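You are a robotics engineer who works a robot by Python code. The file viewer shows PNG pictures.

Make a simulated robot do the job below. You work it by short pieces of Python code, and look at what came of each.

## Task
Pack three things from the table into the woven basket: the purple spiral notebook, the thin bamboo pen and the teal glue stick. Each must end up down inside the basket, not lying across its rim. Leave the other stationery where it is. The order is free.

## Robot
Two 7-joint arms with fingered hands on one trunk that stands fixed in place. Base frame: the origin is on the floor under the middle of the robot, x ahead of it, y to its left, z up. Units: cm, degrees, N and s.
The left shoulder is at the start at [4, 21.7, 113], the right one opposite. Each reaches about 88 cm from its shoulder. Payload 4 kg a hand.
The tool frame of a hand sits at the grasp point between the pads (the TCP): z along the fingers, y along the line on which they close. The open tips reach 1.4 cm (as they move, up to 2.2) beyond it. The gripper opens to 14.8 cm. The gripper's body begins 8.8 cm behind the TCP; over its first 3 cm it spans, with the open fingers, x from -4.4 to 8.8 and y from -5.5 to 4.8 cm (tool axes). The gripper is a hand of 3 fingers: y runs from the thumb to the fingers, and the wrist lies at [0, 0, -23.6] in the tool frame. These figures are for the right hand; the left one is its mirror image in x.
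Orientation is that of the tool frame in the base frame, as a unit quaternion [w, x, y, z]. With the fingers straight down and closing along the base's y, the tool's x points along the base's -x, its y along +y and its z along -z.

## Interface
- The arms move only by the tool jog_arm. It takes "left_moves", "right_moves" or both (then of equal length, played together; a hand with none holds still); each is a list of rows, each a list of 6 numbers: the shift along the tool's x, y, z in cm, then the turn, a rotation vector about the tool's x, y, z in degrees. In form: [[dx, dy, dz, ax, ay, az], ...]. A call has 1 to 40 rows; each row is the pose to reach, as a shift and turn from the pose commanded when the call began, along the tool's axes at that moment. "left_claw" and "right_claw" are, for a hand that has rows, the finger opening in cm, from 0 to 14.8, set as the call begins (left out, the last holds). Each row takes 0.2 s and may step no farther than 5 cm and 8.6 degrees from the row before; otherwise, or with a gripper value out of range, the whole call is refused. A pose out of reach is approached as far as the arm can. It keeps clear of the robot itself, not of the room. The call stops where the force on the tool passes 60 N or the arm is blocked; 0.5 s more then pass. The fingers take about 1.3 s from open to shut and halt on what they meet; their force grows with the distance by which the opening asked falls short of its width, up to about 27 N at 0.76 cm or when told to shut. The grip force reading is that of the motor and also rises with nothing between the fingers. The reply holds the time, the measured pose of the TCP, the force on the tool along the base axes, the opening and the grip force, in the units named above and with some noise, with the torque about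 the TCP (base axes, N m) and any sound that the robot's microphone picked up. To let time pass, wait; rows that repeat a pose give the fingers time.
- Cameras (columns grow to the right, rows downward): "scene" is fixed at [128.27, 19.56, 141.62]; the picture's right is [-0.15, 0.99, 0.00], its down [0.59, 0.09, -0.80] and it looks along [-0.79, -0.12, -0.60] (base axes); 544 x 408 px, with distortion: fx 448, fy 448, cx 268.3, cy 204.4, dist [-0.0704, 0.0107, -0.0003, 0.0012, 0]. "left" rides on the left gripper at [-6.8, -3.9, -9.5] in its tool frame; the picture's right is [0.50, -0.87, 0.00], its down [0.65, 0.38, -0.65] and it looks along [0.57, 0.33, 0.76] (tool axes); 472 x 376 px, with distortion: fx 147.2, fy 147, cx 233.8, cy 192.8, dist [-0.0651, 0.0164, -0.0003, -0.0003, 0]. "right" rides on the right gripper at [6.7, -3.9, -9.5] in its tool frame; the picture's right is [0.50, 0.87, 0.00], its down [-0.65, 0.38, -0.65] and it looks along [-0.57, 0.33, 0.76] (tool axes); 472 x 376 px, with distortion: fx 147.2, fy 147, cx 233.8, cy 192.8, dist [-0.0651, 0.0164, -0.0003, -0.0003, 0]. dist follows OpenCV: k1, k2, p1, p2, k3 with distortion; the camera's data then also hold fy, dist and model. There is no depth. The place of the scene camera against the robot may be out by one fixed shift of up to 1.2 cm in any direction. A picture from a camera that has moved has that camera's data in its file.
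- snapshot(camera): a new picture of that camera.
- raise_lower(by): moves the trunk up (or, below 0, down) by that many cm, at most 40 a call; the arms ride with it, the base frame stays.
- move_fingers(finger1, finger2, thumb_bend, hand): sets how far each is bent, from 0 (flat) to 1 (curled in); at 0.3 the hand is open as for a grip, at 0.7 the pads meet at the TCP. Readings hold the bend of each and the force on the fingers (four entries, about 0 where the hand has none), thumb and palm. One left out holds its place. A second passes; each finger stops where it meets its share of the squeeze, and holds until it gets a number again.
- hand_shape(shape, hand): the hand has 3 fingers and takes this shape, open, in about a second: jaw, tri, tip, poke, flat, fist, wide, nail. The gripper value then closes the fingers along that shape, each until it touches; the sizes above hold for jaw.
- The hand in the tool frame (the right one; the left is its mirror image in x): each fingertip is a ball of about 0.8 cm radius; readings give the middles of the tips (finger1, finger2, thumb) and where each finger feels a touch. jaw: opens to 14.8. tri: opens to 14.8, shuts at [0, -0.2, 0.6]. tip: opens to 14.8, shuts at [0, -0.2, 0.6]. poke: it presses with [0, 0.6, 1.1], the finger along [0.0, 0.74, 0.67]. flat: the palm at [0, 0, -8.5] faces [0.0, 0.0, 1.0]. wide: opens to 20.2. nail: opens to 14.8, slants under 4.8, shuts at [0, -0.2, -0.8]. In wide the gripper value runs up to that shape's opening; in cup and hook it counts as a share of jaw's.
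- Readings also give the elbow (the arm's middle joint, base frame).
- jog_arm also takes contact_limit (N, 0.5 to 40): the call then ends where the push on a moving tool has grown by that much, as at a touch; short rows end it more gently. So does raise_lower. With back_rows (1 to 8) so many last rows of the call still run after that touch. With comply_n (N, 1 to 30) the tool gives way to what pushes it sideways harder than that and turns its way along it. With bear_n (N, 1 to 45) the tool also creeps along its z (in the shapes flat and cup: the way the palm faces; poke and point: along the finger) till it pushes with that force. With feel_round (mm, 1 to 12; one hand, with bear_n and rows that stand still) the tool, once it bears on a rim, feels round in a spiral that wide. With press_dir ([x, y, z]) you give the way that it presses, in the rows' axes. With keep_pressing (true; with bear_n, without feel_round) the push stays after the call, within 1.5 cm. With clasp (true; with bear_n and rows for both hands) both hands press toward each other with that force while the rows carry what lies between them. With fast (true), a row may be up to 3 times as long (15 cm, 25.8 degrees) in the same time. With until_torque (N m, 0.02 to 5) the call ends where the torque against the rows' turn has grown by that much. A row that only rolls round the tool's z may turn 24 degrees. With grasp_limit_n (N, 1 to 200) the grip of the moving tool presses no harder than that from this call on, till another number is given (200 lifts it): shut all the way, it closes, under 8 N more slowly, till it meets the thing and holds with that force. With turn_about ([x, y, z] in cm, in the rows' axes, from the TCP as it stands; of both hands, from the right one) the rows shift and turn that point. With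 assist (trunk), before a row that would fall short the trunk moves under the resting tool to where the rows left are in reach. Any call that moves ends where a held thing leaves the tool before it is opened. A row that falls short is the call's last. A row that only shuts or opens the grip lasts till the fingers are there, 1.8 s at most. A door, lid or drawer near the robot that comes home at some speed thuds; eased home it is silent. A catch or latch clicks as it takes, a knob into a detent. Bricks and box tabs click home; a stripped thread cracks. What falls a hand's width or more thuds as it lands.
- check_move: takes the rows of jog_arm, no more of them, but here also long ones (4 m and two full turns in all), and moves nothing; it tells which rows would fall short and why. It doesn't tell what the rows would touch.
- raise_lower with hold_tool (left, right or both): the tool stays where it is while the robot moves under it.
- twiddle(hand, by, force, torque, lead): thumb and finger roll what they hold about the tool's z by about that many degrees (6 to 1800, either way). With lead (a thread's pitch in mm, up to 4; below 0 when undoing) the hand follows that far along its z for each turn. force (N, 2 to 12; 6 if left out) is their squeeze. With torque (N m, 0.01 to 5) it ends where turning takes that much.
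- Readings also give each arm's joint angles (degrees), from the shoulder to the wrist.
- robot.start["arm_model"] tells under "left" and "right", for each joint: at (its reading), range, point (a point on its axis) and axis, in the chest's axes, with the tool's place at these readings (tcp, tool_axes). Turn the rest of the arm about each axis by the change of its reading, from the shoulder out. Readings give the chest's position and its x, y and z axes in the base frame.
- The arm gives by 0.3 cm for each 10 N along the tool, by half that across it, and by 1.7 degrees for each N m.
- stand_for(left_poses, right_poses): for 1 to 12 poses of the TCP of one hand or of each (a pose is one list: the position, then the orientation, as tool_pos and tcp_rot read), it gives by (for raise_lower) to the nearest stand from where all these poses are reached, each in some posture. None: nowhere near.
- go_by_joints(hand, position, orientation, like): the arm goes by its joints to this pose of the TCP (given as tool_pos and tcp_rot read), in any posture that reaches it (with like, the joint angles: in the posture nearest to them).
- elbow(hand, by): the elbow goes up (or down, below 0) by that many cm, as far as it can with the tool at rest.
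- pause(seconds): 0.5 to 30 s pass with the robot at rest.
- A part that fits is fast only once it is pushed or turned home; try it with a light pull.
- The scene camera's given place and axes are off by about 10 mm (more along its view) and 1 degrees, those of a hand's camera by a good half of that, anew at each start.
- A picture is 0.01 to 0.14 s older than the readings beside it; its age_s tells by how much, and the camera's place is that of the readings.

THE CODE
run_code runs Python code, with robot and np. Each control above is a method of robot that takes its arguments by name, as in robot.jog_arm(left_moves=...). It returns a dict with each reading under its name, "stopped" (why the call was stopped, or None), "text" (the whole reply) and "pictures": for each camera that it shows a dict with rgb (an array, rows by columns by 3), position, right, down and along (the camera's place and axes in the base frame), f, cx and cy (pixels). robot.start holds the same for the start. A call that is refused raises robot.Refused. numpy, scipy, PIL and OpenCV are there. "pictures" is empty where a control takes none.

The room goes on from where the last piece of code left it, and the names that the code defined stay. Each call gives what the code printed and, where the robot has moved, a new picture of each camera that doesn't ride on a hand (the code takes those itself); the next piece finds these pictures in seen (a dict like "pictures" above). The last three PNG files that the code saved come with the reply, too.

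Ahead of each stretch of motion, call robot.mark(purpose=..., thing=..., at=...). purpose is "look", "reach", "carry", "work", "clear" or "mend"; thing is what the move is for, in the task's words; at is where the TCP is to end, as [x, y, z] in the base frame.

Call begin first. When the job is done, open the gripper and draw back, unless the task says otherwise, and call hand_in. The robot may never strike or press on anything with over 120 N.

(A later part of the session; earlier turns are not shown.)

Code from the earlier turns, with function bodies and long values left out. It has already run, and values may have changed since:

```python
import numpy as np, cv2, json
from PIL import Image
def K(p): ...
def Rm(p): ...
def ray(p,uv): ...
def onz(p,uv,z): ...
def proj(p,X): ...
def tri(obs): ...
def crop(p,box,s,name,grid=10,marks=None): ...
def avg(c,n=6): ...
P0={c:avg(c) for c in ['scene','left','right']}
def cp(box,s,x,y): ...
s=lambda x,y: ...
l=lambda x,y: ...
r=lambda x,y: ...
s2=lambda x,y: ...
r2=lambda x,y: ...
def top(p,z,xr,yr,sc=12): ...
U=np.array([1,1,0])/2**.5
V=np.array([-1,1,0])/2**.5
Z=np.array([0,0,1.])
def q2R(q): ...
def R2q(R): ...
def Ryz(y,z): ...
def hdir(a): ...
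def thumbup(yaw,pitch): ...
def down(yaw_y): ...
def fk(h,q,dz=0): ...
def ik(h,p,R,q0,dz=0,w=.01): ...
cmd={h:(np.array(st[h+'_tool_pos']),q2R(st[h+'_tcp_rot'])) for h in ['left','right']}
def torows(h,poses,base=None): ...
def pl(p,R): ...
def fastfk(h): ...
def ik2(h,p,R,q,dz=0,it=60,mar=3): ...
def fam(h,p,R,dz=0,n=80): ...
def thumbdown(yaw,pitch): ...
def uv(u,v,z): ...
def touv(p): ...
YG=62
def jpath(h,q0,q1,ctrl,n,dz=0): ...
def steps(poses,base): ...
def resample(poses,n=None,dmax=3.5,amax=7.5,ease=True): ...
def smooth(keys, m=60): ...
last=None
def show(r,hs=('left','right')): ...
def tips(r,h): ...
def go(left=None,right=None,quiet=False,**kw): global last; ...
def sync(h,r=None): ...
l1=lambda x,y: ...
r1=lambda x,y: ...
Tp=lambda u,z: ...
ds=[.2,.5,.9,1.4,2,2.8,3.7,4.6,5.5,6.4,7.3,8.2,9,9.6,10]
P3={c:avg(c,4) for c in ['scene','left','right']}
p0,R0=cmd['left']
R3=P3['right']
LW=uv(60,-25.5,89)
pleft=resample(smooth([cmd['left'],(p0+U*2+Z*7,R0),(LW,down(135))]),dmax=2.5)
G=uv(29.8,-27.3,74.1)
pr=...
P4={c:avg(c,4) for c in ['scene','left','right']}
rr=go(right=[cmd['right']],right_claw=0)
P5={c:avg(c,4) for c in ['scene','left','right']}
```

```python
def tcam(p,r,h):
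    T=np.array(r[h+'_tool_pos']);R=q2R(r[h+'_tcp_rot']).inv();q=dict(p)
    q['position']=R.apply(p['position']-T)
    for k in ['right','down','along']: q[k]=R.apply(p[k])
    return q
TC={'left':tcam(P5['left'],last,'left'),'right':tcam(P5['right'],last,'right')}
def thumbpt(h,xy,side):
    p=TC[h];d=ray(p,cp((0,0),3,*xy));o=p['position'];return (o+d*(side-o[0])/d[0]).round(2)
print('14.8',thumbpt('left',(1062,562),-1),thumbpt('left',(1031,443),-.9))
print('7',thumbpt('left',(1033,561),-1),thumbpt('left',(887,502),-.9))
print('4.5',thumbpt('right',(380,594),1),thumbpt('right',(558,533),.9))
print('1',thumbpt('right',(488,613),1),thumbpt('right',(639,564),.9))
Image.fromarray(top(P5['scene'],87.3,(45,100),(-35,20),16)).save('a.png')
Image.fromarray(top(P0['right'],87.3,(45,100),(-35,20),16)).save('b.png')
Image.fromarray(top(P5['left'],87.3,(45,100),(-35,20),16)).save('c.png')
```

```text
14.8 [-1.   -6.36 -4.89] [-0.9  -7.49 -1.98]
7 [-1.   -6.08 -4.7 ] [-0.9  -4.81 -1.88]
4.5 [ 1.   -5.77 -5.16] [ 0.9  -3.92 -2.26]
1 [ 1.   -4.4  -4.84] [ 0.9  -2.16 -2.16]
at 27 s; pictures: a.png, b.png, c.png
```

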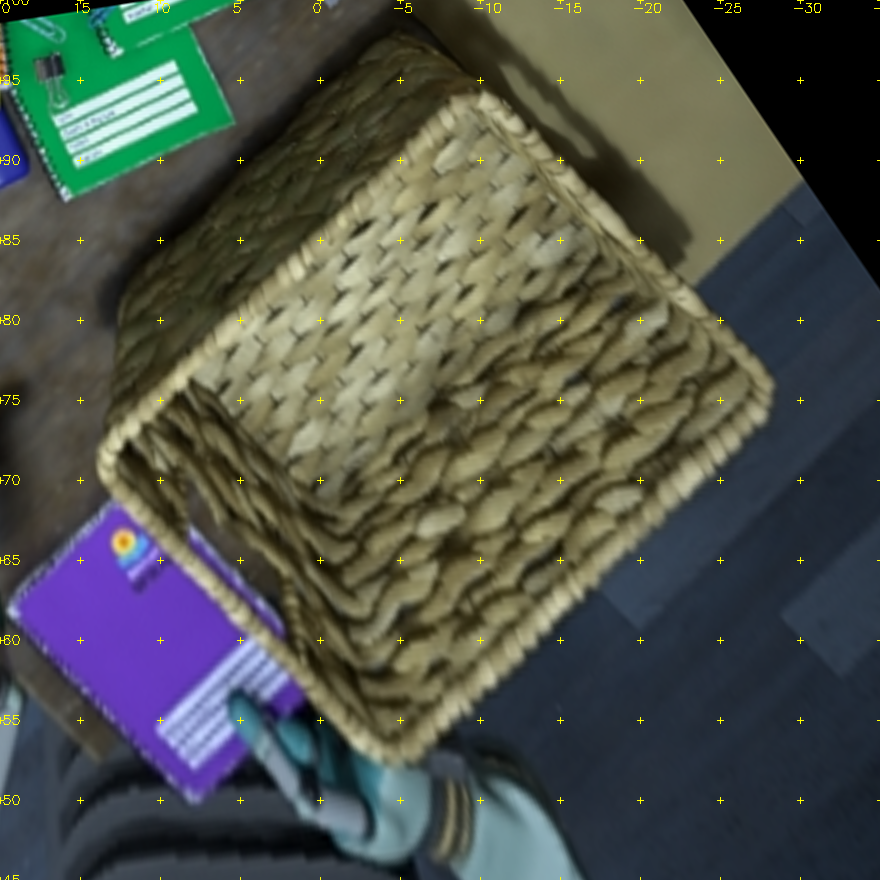

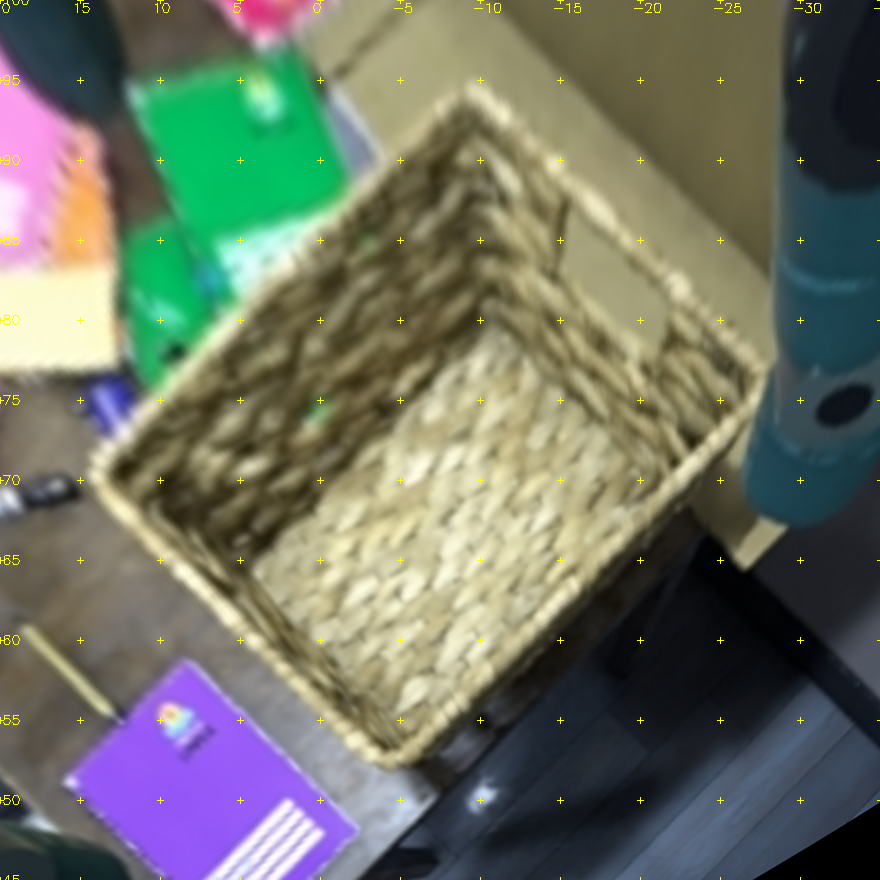

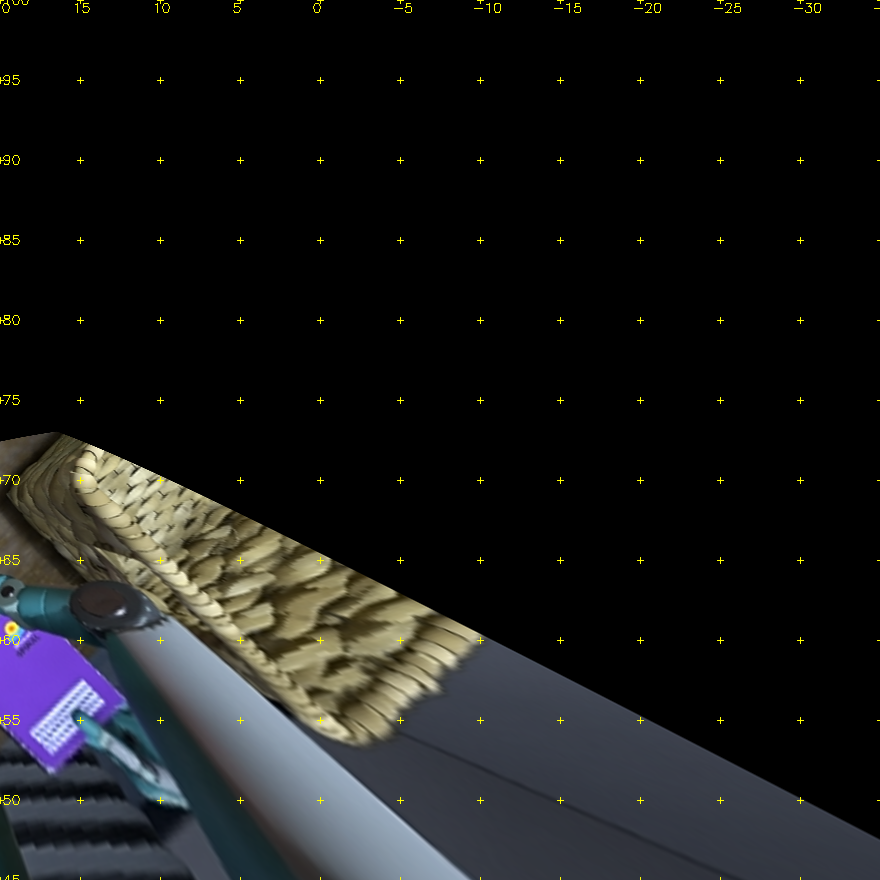

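```python
F0=uv(47.1,-26.2,74.15);RN0=thumbup(45,0)
relp=RN0.inv().apply(cmd['right'][0]-F0);relR=RN0.inv()*cmd['right'][1]
def fromN(F,yaw,pitch):
    RN=thumbup(yaw,pitch);return (F+RN.apply(relp),RN*relR)
nbT=relR.inv().apply(np.array([[x,0,z] for x in np.linspace(-7.4,7.4,5) for z in np.linspace(-20.8,0,6)])-relp)
def handpts(gap,h='right',nail=False):
    r=.8+gap/2; kn=np.interp(gap,[1,4.5,7,14.8],[4.4,5.7,6.1,6.4]);j=np.interp(gap,[1,4.5,7,14.8],[2.2,3.9,4.8,7.5])
    o=[]
    for a in [30,150,270]:
        d=np.array([np.cos(np.radians(a)),np.sin(np.radians(a)),0])
        ch=[d*r+Z*(2 if nail else .6),d*j-Z*2.1,d*kn-Z*4.9,d*3.6-Z*9]
        for A,B in zip(ch,ch[1:]): o+=[(A+(B-A)*t,1.0) for t in (0,.5)]
    o+=[(-Z*11,5.2),(-Z*14,4.3),(-Z*17,3.8),(-Z*21,4.6),(-Z*25,5.5),(np.array([7*(1 if h=='right' else -1),-4,-10.3]),2)]
    return np.array([p for p,r in o]),np.array([r for p,r in o])
bk=[]
for z in np.linspace(75,86.6,13):
    k=(86.6-z)/11.6*2.0
    for t in np.linspace(0,1,36):
        bk+=[uv(34+k+(25.8-2*k)*t,-39.9-k,z),uv(34+k+(25.8-2*k)*t,-73.6+k,z),uv(34+k,-39.9-k-(33.7-2*k)*t,z),uv(59.8-k,-39.9-k-(33.7-2*k)*t,z)]
from scipy.spatial import cKDTree
BK=cKDTree(bk)
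def clear(pose,gap,h='right',nail=False):
    P_,r=handpts(gap,h,nail);return (BK.query(pose[1].apply(P_)+pose[0])[0]-r-.7).min()
def nbclear(pose): return BK.query(pose[1].apply(nbT)+pose[0])[0].min()-.7
lift=(G+np.array([.5,-.5,12]),thumbup(YG,0))
over=fromN(uv(46.9,-68,82),-45,32)
carry=smooth([lift,(G+np.array([1,-1,24]),thumbup(YG-3,0)),(np.array([50,-4,102.]),thumbup(25,2)),(over[0]+Z*14+V*4,fromN(F0,-45,14)[1]),(over[0]+Z*8,fromN(F0,-45,28)[1]),over])
carry=resample([lift]+carry[1:],amax=6.5,dmax=3)
for ps in carry:
    N=ps[1].apply(nbT)+ps[0]
    print(ps[0].round(0),round(clear(ps,1),1),round(nbclear(ps),1),'left',round(np.linalg.norm((N-cmd['left'][0])[:,:2],axis=1).min(),1))
fin=fromN(uv(46.9,-69,75.5),-45,33);print(clear(fin,1),nbclear(fin))
t=robot.check_move(right_moves=torows('right',[lift]+carry+[fin]))['text'];print(t)
```

```text
[41.  1. 87.] 8.7 4.7 left 13.0
[41.  1. 89.] 8.5 4.6 left 12.7
[42.  1. 92.] 8.5 5.1 left 12.1
[44.  0. 94.] 8.9 6.8 left 10.5
[45. -1. 96.] 9.2 8.4 left 10.0
[47. -1. 98.] 9.5 9.6 left 11.1
[49. -1. 99.] 9.9 10.5 left 13.4
[51. -2. 99.] 10.2 11.1 left 15.8
[ 53.  -2. 100.] 10.6 11.9 left 17.6
[ 55.  -2. 101.] 10.9 12.4 left 18.6
[ 57.  -3. 101.] 11.1 12.2 left 18.9
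[ 59.  -3. 101.] 11.2 11.7 left 18.6
[ 61.  -3. 101.] 11.2 11.1 left 18.6
[ 63.  -4. 101.] 11.3 10.2 left 19.3
[ 65.  -4. 100.] 11.1 9.0 left 20.5
[67. -4. 99.] 10.6 7.3 left 22.2
[69. -5. 97.] 9.4 5.4 left 24.1
[70. -5. 94.] 7.5 4.6 left 25.1
[70. -5. 92.] 6.0 4.2 left 25.5
[70. -5. 91.] 5.2 4.0 left 25.5
1.1078514980103817 1.9582394050750607
every row is in reach
right fingertips at the last pose, as now bent (base frame): [[70.5, -6.5, 84.3], [71.1, -5.6, 84.4], [71.6, -6.8, 85.7]]
at 27 s; pictures: scene
```

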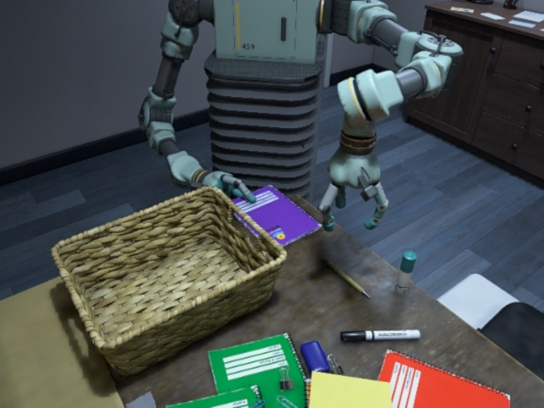

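```python
robot.mark(purpose='carry',thing='purple spiral notebook',at=fin[0].tolist())
rr=go(right=[(G+(lift[0]-G)*t,thumbup(YG,0)) for t in [.03,.09,.19,.33,.5,.68,.84,.95,1]])
P5={c:avg(c,3) for c in ['scene','left','right']}
W=cmd['right'][1].apply(nbT[[0,5,24,29]]+[0,-.7,0])+cmd['right'][0]
crop(P5['right'],(0,0,472,376),3,'b.png',20,proj(P5['right'],W));crop(P5['scene'],(160,100,430,320),5,'c.png',10,proj(P5['scene'],W))
```

```text
t 30.0 stopped None
right [40.86  1.13 86.32] uv [ 29.69 -28.09  86.32] err [-0.02 -0.14  0.22] 0.0 F [0.2, -0.8, -1.6] T [-0.09, 0.07, -0.02] gap 1.01 26.8 
   q [34.5, 45.7, -77.5, 123.6, -58.4, -15.6, -70.7] ff [0.1, 0.1, 0.1, 0.0, 25.0, 0.0] tips [[0.45, 0.66, 0.26], [-0.58, 0.77, 0.31], [-0.01, -0.96, 0.57]]
["right joints allow a turn about the tool's z of: [360.0, -150.0]", 'trunk travel left (down, up): [-29.7, 20.9]', 'chest position: [0.53, -0.03, 112.57]']
at 30 s; pictures: scene, b.png, c.png
```

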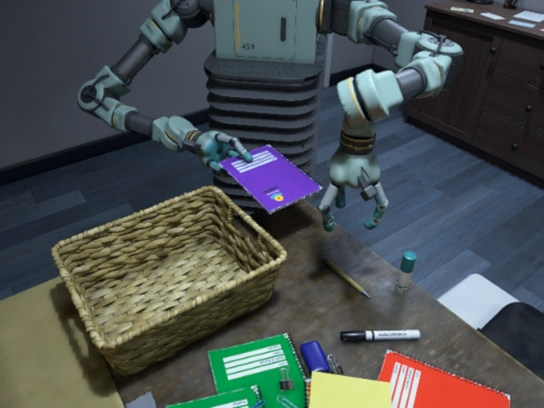

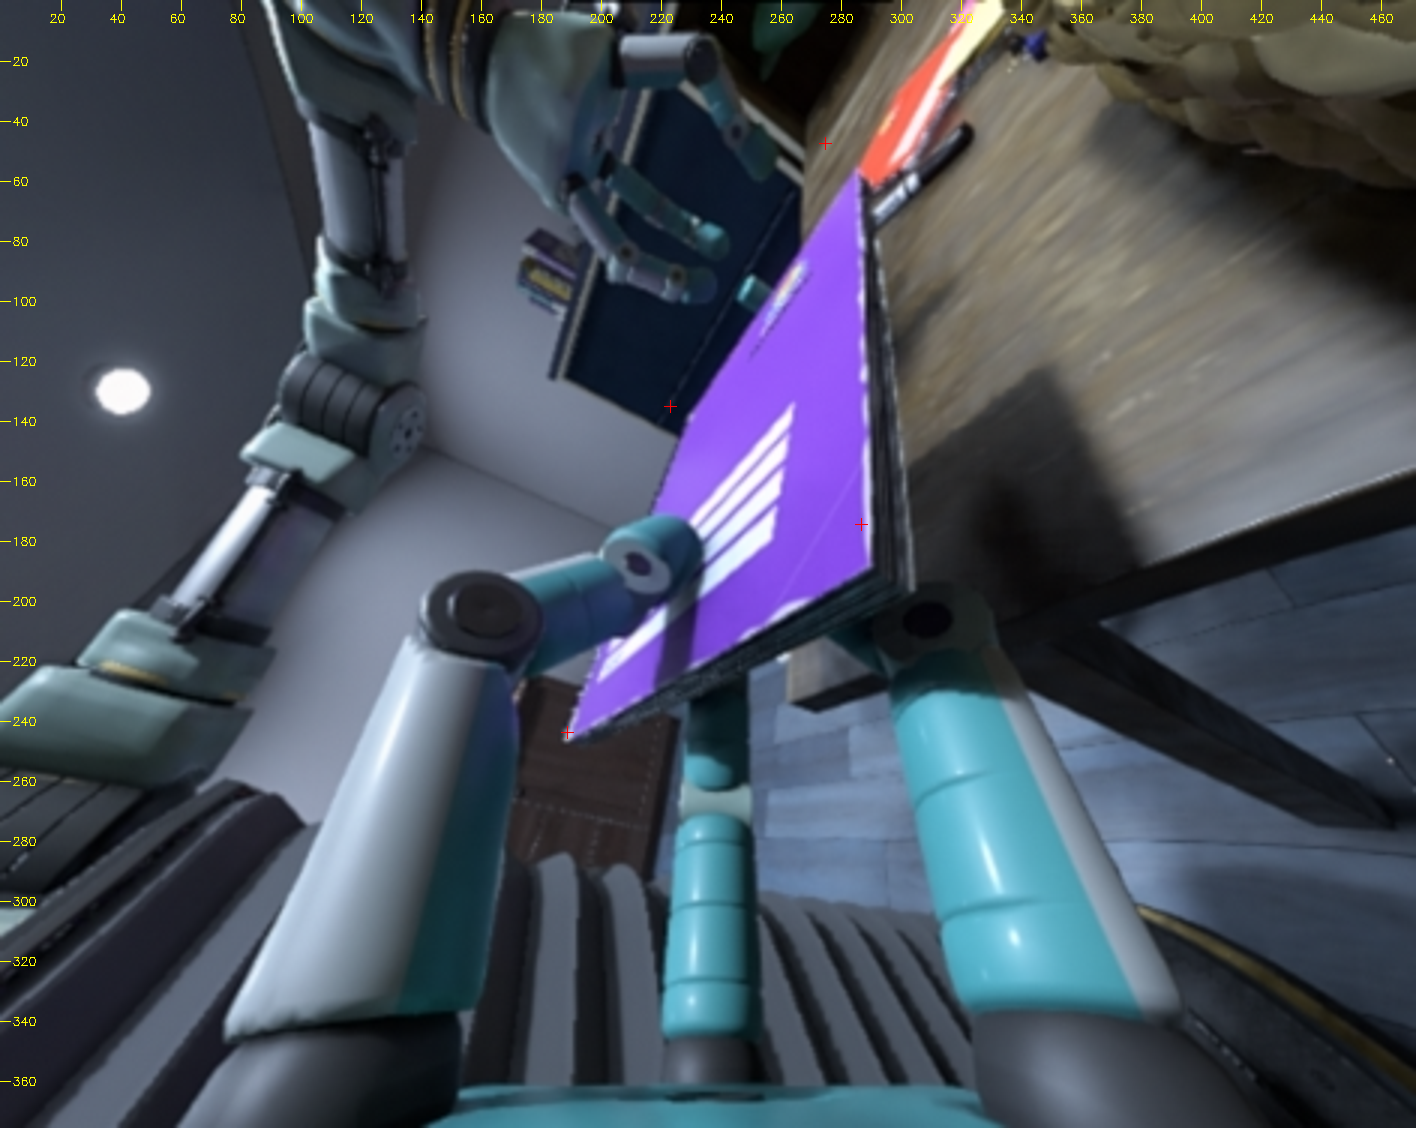

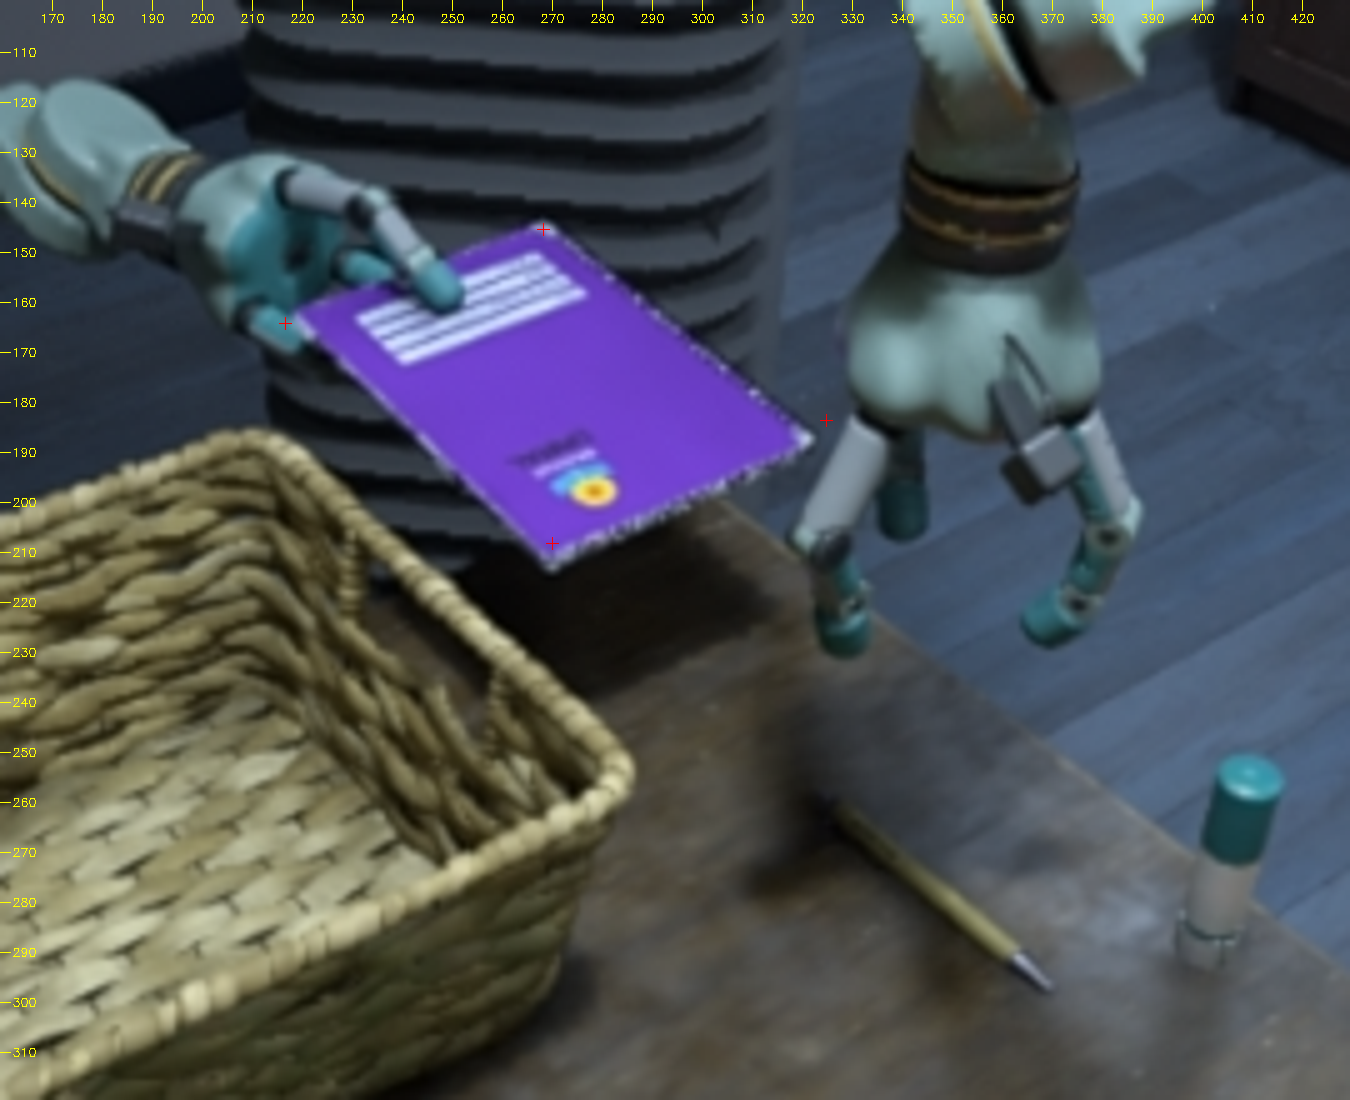

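```python
over=fromN(uv(46.9,-68.5,82),-45,33)
carry=smooth([lift,(G+np.array([1,-3,24]),thumbup(YG-4,0)),(np.array([49,-9,102.]),thumbup(25,2)),(over[0]+Z*14+V*3,fromN(F0,-45,14)[1]),(over[0]+Z*8,fromN(F0,-45,28)[1]),over])
carry=resample([lift]+carry[1:],amax=5,dmax=2.5)
print(len(carry),min(clear(ps,1) for ps in carry),min(nbclear(ps) for ps in carry),min(np.linalg.norm((ps[1].apply(nbT)+ps[0]-cmd['left'][0])[:,:2],axis=1).min() for ps in carry))
t=robot.check_move(right_moves=torows('right',carry+[fin]))['text'];print(t)
if 'short' not in t:
    robot.mark(purpose='carry',thing='purple spiral notebook',at=fin[0].tolist())
    rr=go(right=carry)
    P6={c:avg(c,4) for c in ['scene','left','right']}
    W=cmd['right'][1].apply(nbT[[0,5,24,29]]+[0,-.7,0])+cmd['right'][0]
    crop(P6['right'],(0,0,472,376),3,'b.png',20,proj(P6['right'],W));crop(P6['scene'],(30,100,380,400),4,'c.png',20,proj(P6['scene'],W))
```

```text
25 5.847038703688126 3.5721891343899816 11.810958179475339
every row is in reach
right fingertips at the last pose, as now bent (base frame): [[70.6, -6.4, 84.3], [71.1, -5.6, 84.4], [71.6, -6.8, 85.7]]
t 36.3 stopped None
right [70.44 -5.94 91.72] uv [ 45.61 -54.01  91.72] err [-0.1  -0.17  0.34] 0.3 F [-0.5, -1.1, -1.2] T [0.06, 0.05, 0.03] gap 1.0 26.8 
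   q [58.8, -0.4, -53.5, 78.0, 29.8, -119.6, -61.0] ff [0.0, 0.0, 0.0, 0.0, 24.6, 0.0] tips [[0.45, 0.66, 0.26], [-0.58, 0.77, 0.31], [-0.01, -0.96, 0.57]]
["right joints allow a turn about the tool's z of: [130.0, -140.0]", 'trunk travel left (down, up): [-29.7, 20.9]', 'chest position: [0.7, 0.1, 112.42]']
at 36 s; pictures: scene, b.png, c.png
```

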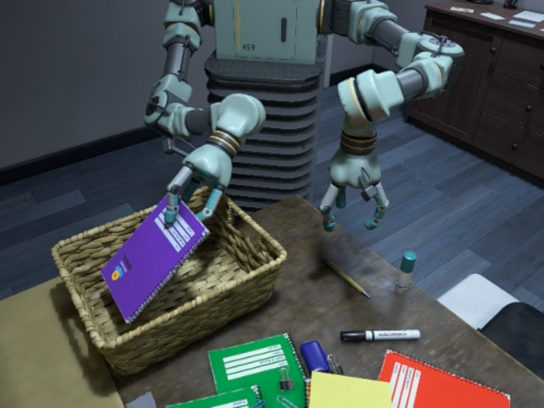

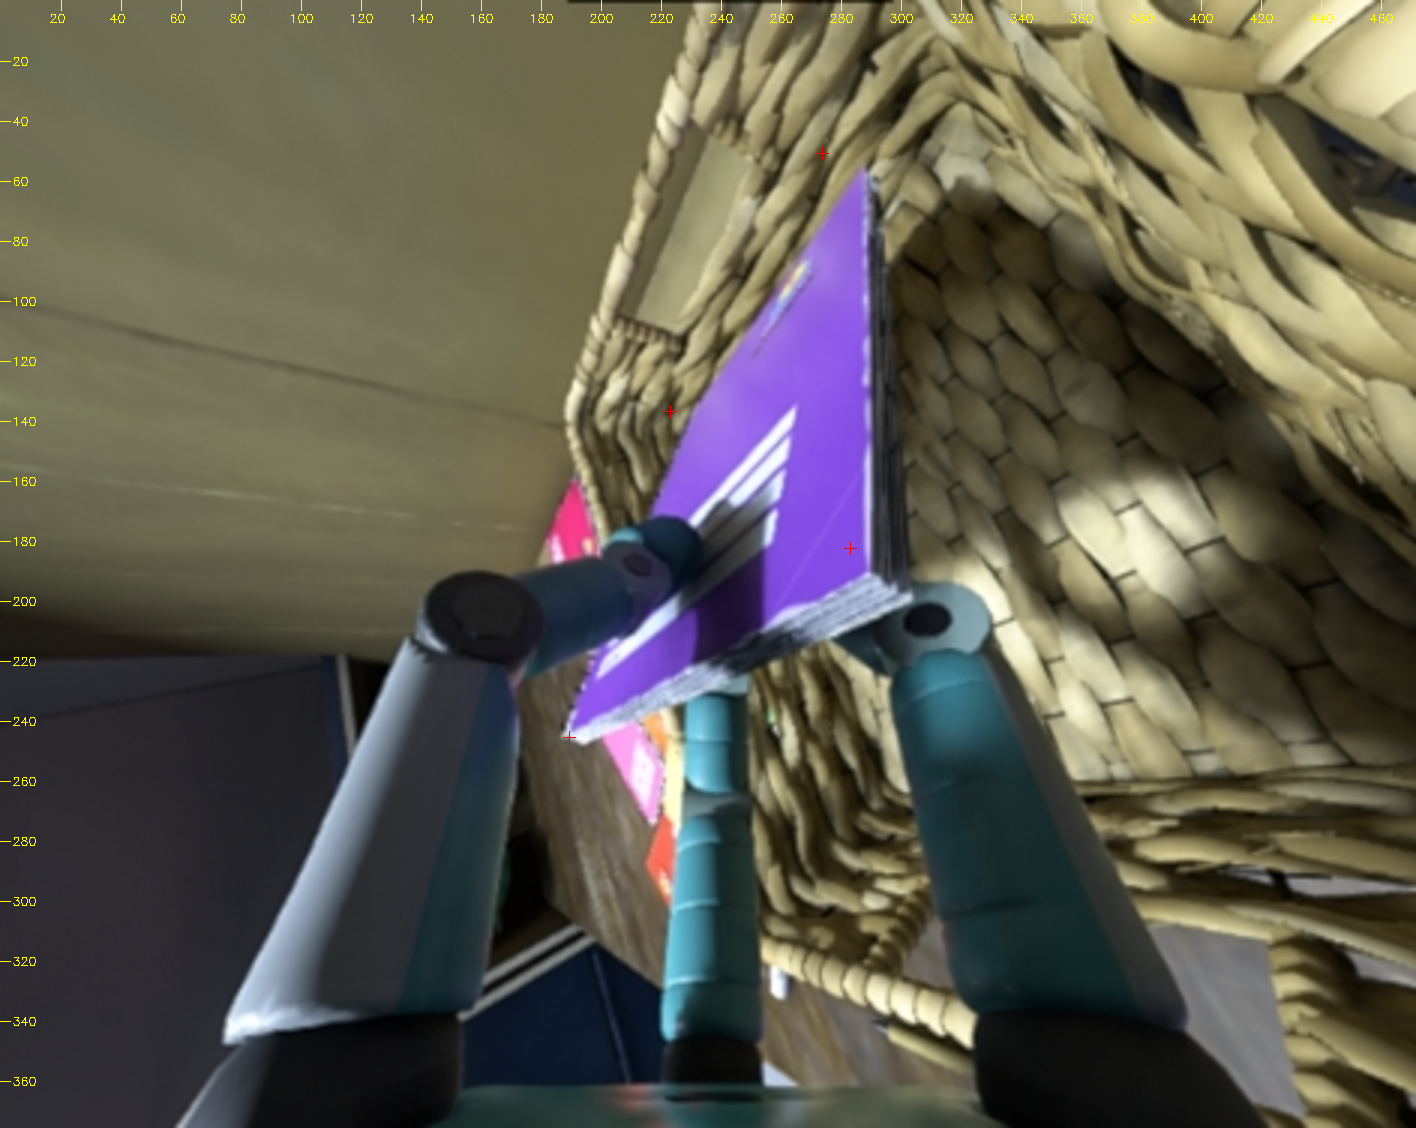

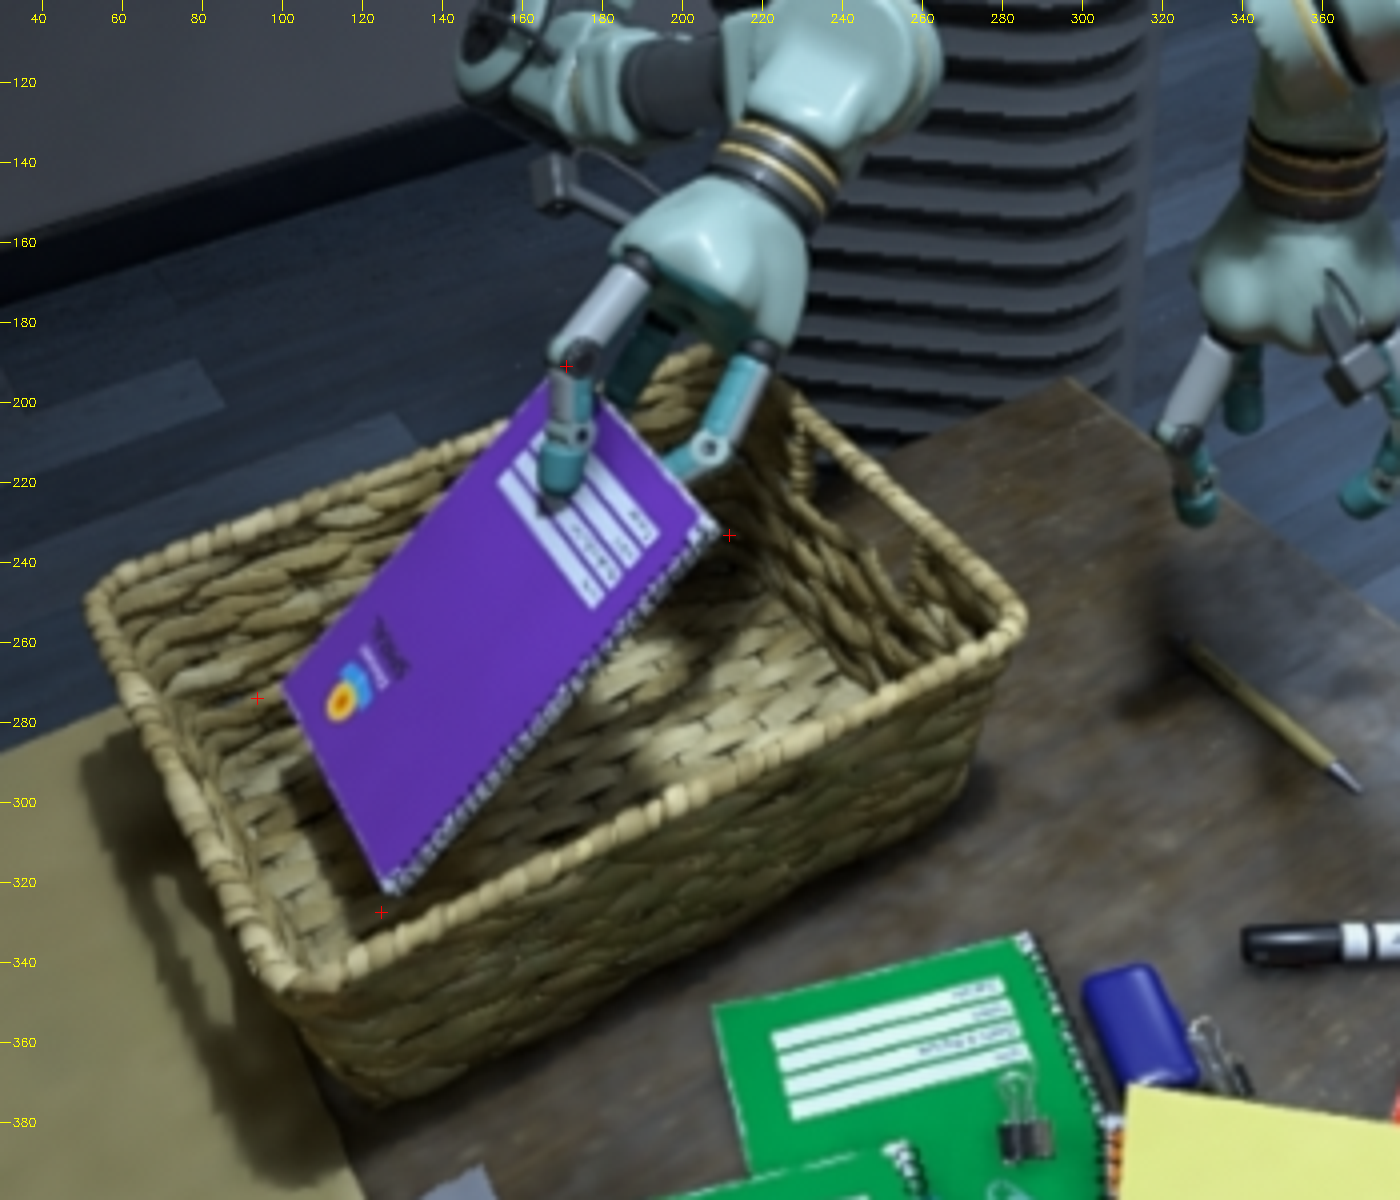

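```python
S6,R6=P6['scene'],P6['right']
s6=lambda x,y:(S6,cp((30,100),4,x,y)); r6=lambda x,y:(R6,cp((0,0),3,x,y))
for k,v in {'C':[s6(281,685),r6(866,165)],'logo':[s6(342,702),r6(797,274)],'A':[s6(720,530),r6(566,742)],'floorNR':[r6(962,108),s2(275,615)]}.items():
    X,e=tri(v);print(k,touv(X),e)
print('floor corner',[touv(onz(R6,cp((0,0),3,962,108),z)) for z in (75,76)],[touv(onz(R6,cp((0,0),3,1200,780),z)) for z in (75,76)],[touv(onz(R6,cp((0,0),3,1300,430),z)) for z in (75,76)],[touv(onz(R6,cp((0,0),3,900,200),z)) for z in (75,76)])
Image.fromarray(top(P0['scene'],75.3,(45,100),(-35,20),16)).save('a.png')
Image.fromarray(top(P0['right'],75.3,(45,100),(-35,20),16)).save('b.png')
Image.fromarray(top(R6,75.3,(45,100),(-35,20),16)).save('c.png')
```

```text
C [ 38.66 -67.47  81.79] [0.2 0.2]
logo [ 42.69 -65.82  83.12] [0.09 0.09]
A [ 53.95 -51.48  94.1 ] [0.2 0.2]
floorNR [ 35.62 -71.03  75.28] [0.26 0.26]
floor corner [array([ 35.76, -70.99,  75.  ]), array([ 35.79, -70.11,  76.  ])] [array([ 42.86, -41.18,  75.  ]), array([ 42.58, -41.55,  76.  ])] [array([ 35.34, -51.53,  75.  ]), array([ 35.38, -51.47,  76.  ])] [array([ 39.57, -70.66,  75.  ]), array([ 39.43, -69.79,  76.  ])]
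at 36 s; pictures: a.png, b.png, c.png
```

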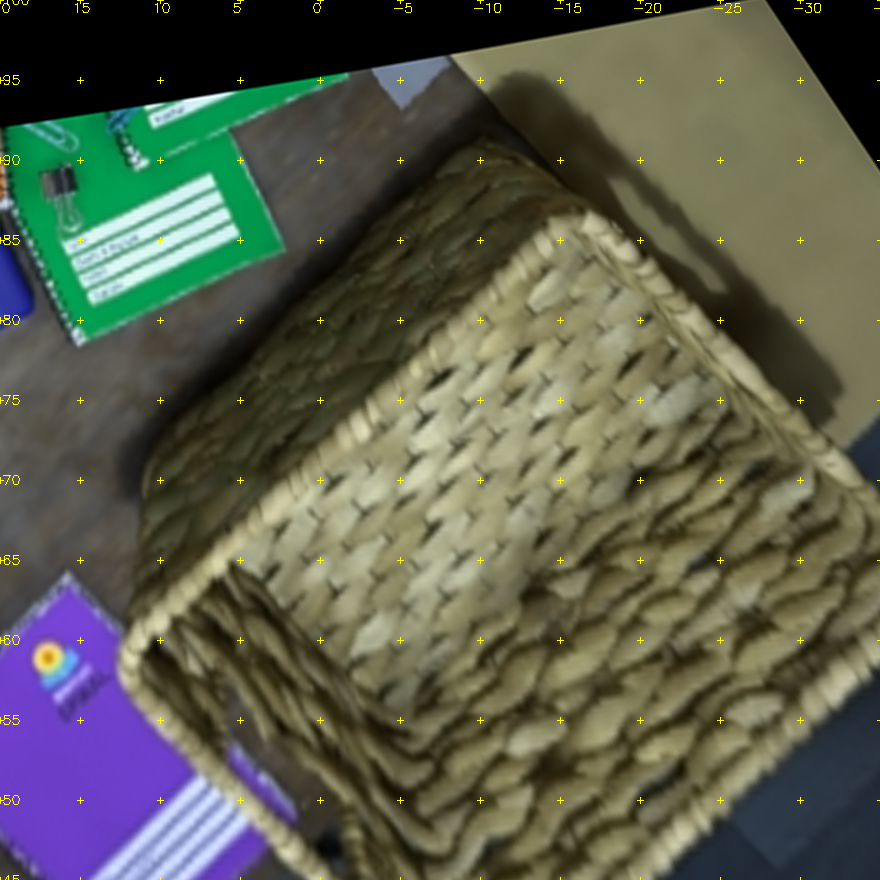

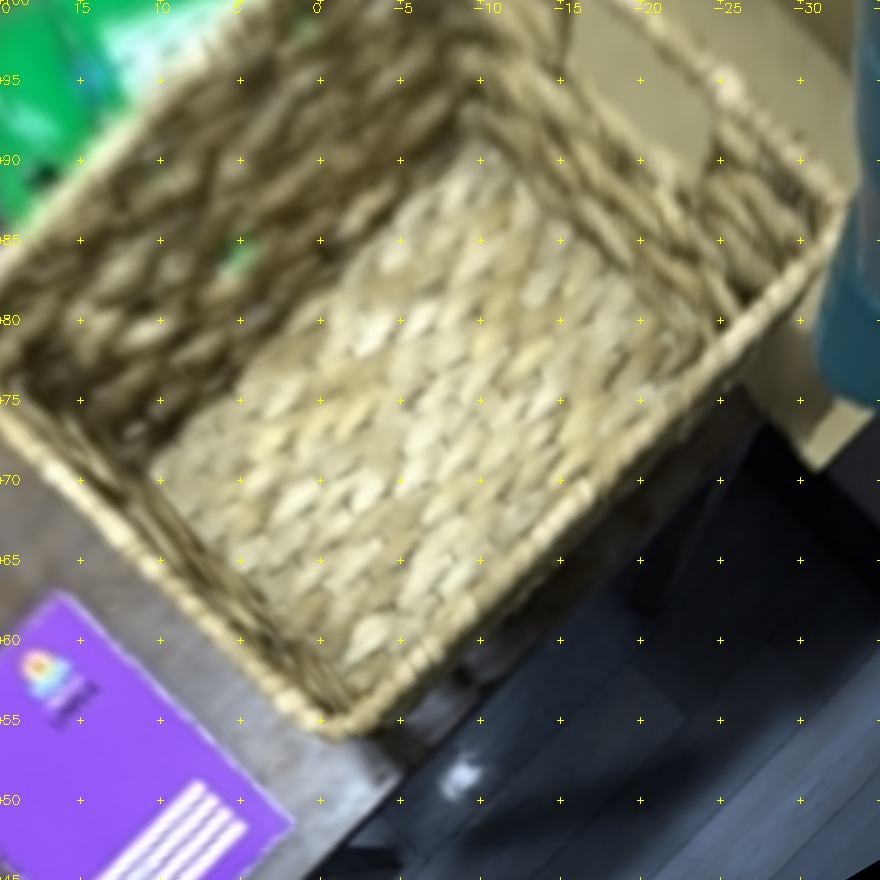

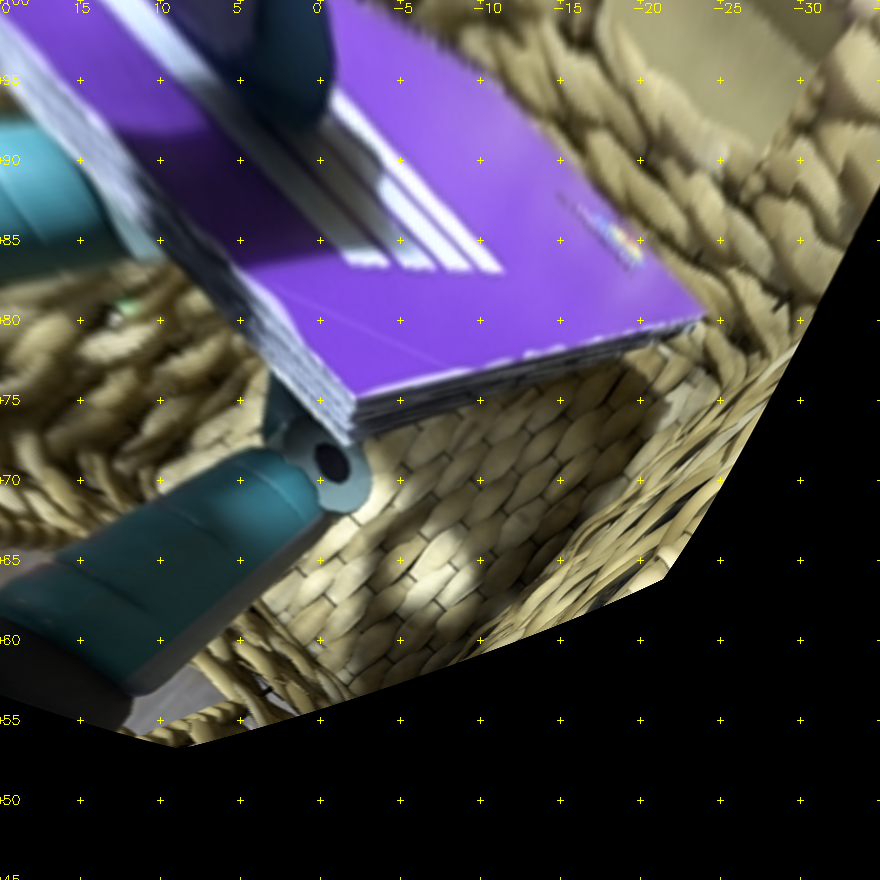

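```python
p0,R0=cmd['right']
path=[(p0+V*dv+Z*dz,R0) for dv,dz in [(-.4,-.8),(-.9,-1.8),(-1.4,-2.9),(-1.7,-4),(-1.8,-4.8),(-1.8,-5.3),(-1.8,-5.7),(-1.8,-6.0),(-1.8,-6.3),(-1.8,-6.6),(-1.8,-6.9)]]
print(clear(path[-1],1))
robot.mark(purpose='carry',thing='purple spiral notebook',at=path[7][0].tolist())
rr=go(right=path,contact_limit=1.5)
P7={c:avg(c,4) for c in ['scene','right']}
crop(P7['right'],(0,0,472,376),3,'b.png',20);crop(P7['scene'],(30,100,380,400),4,'c.png',20)
```

```text
1.9534286121811502
t 40.4 stopped None
right [71.72 -7.26 84.75] uv [ 45.58 -55.85  84.75] err [-0.1  -0.21  0.27] 0.3 F [0.0, -0.1, 0.5] T [-0.04, -0.02, 0.0] gap 1.0 27.1 
   q [56.6, 1.8, -59.8, 70.7, 24.1, -106.4, -60.0] ff [0.0, 0.0, 0.0, 0.1, 25.4, 0.0] tips [[0.45, 0.66, 0.26], [-0.47, 0.73, 0.3], [-0.01, -0.96, 0.57]]
["right joints allow a turn about the tool's z of: [150.0, -140.0]", 'trunk travel left (down, up): [-29.7, 20.9]', 'chest position: [0.67, 0.1, 112.42]']
at 40 s; pictures: scene, b.png, c.png
```

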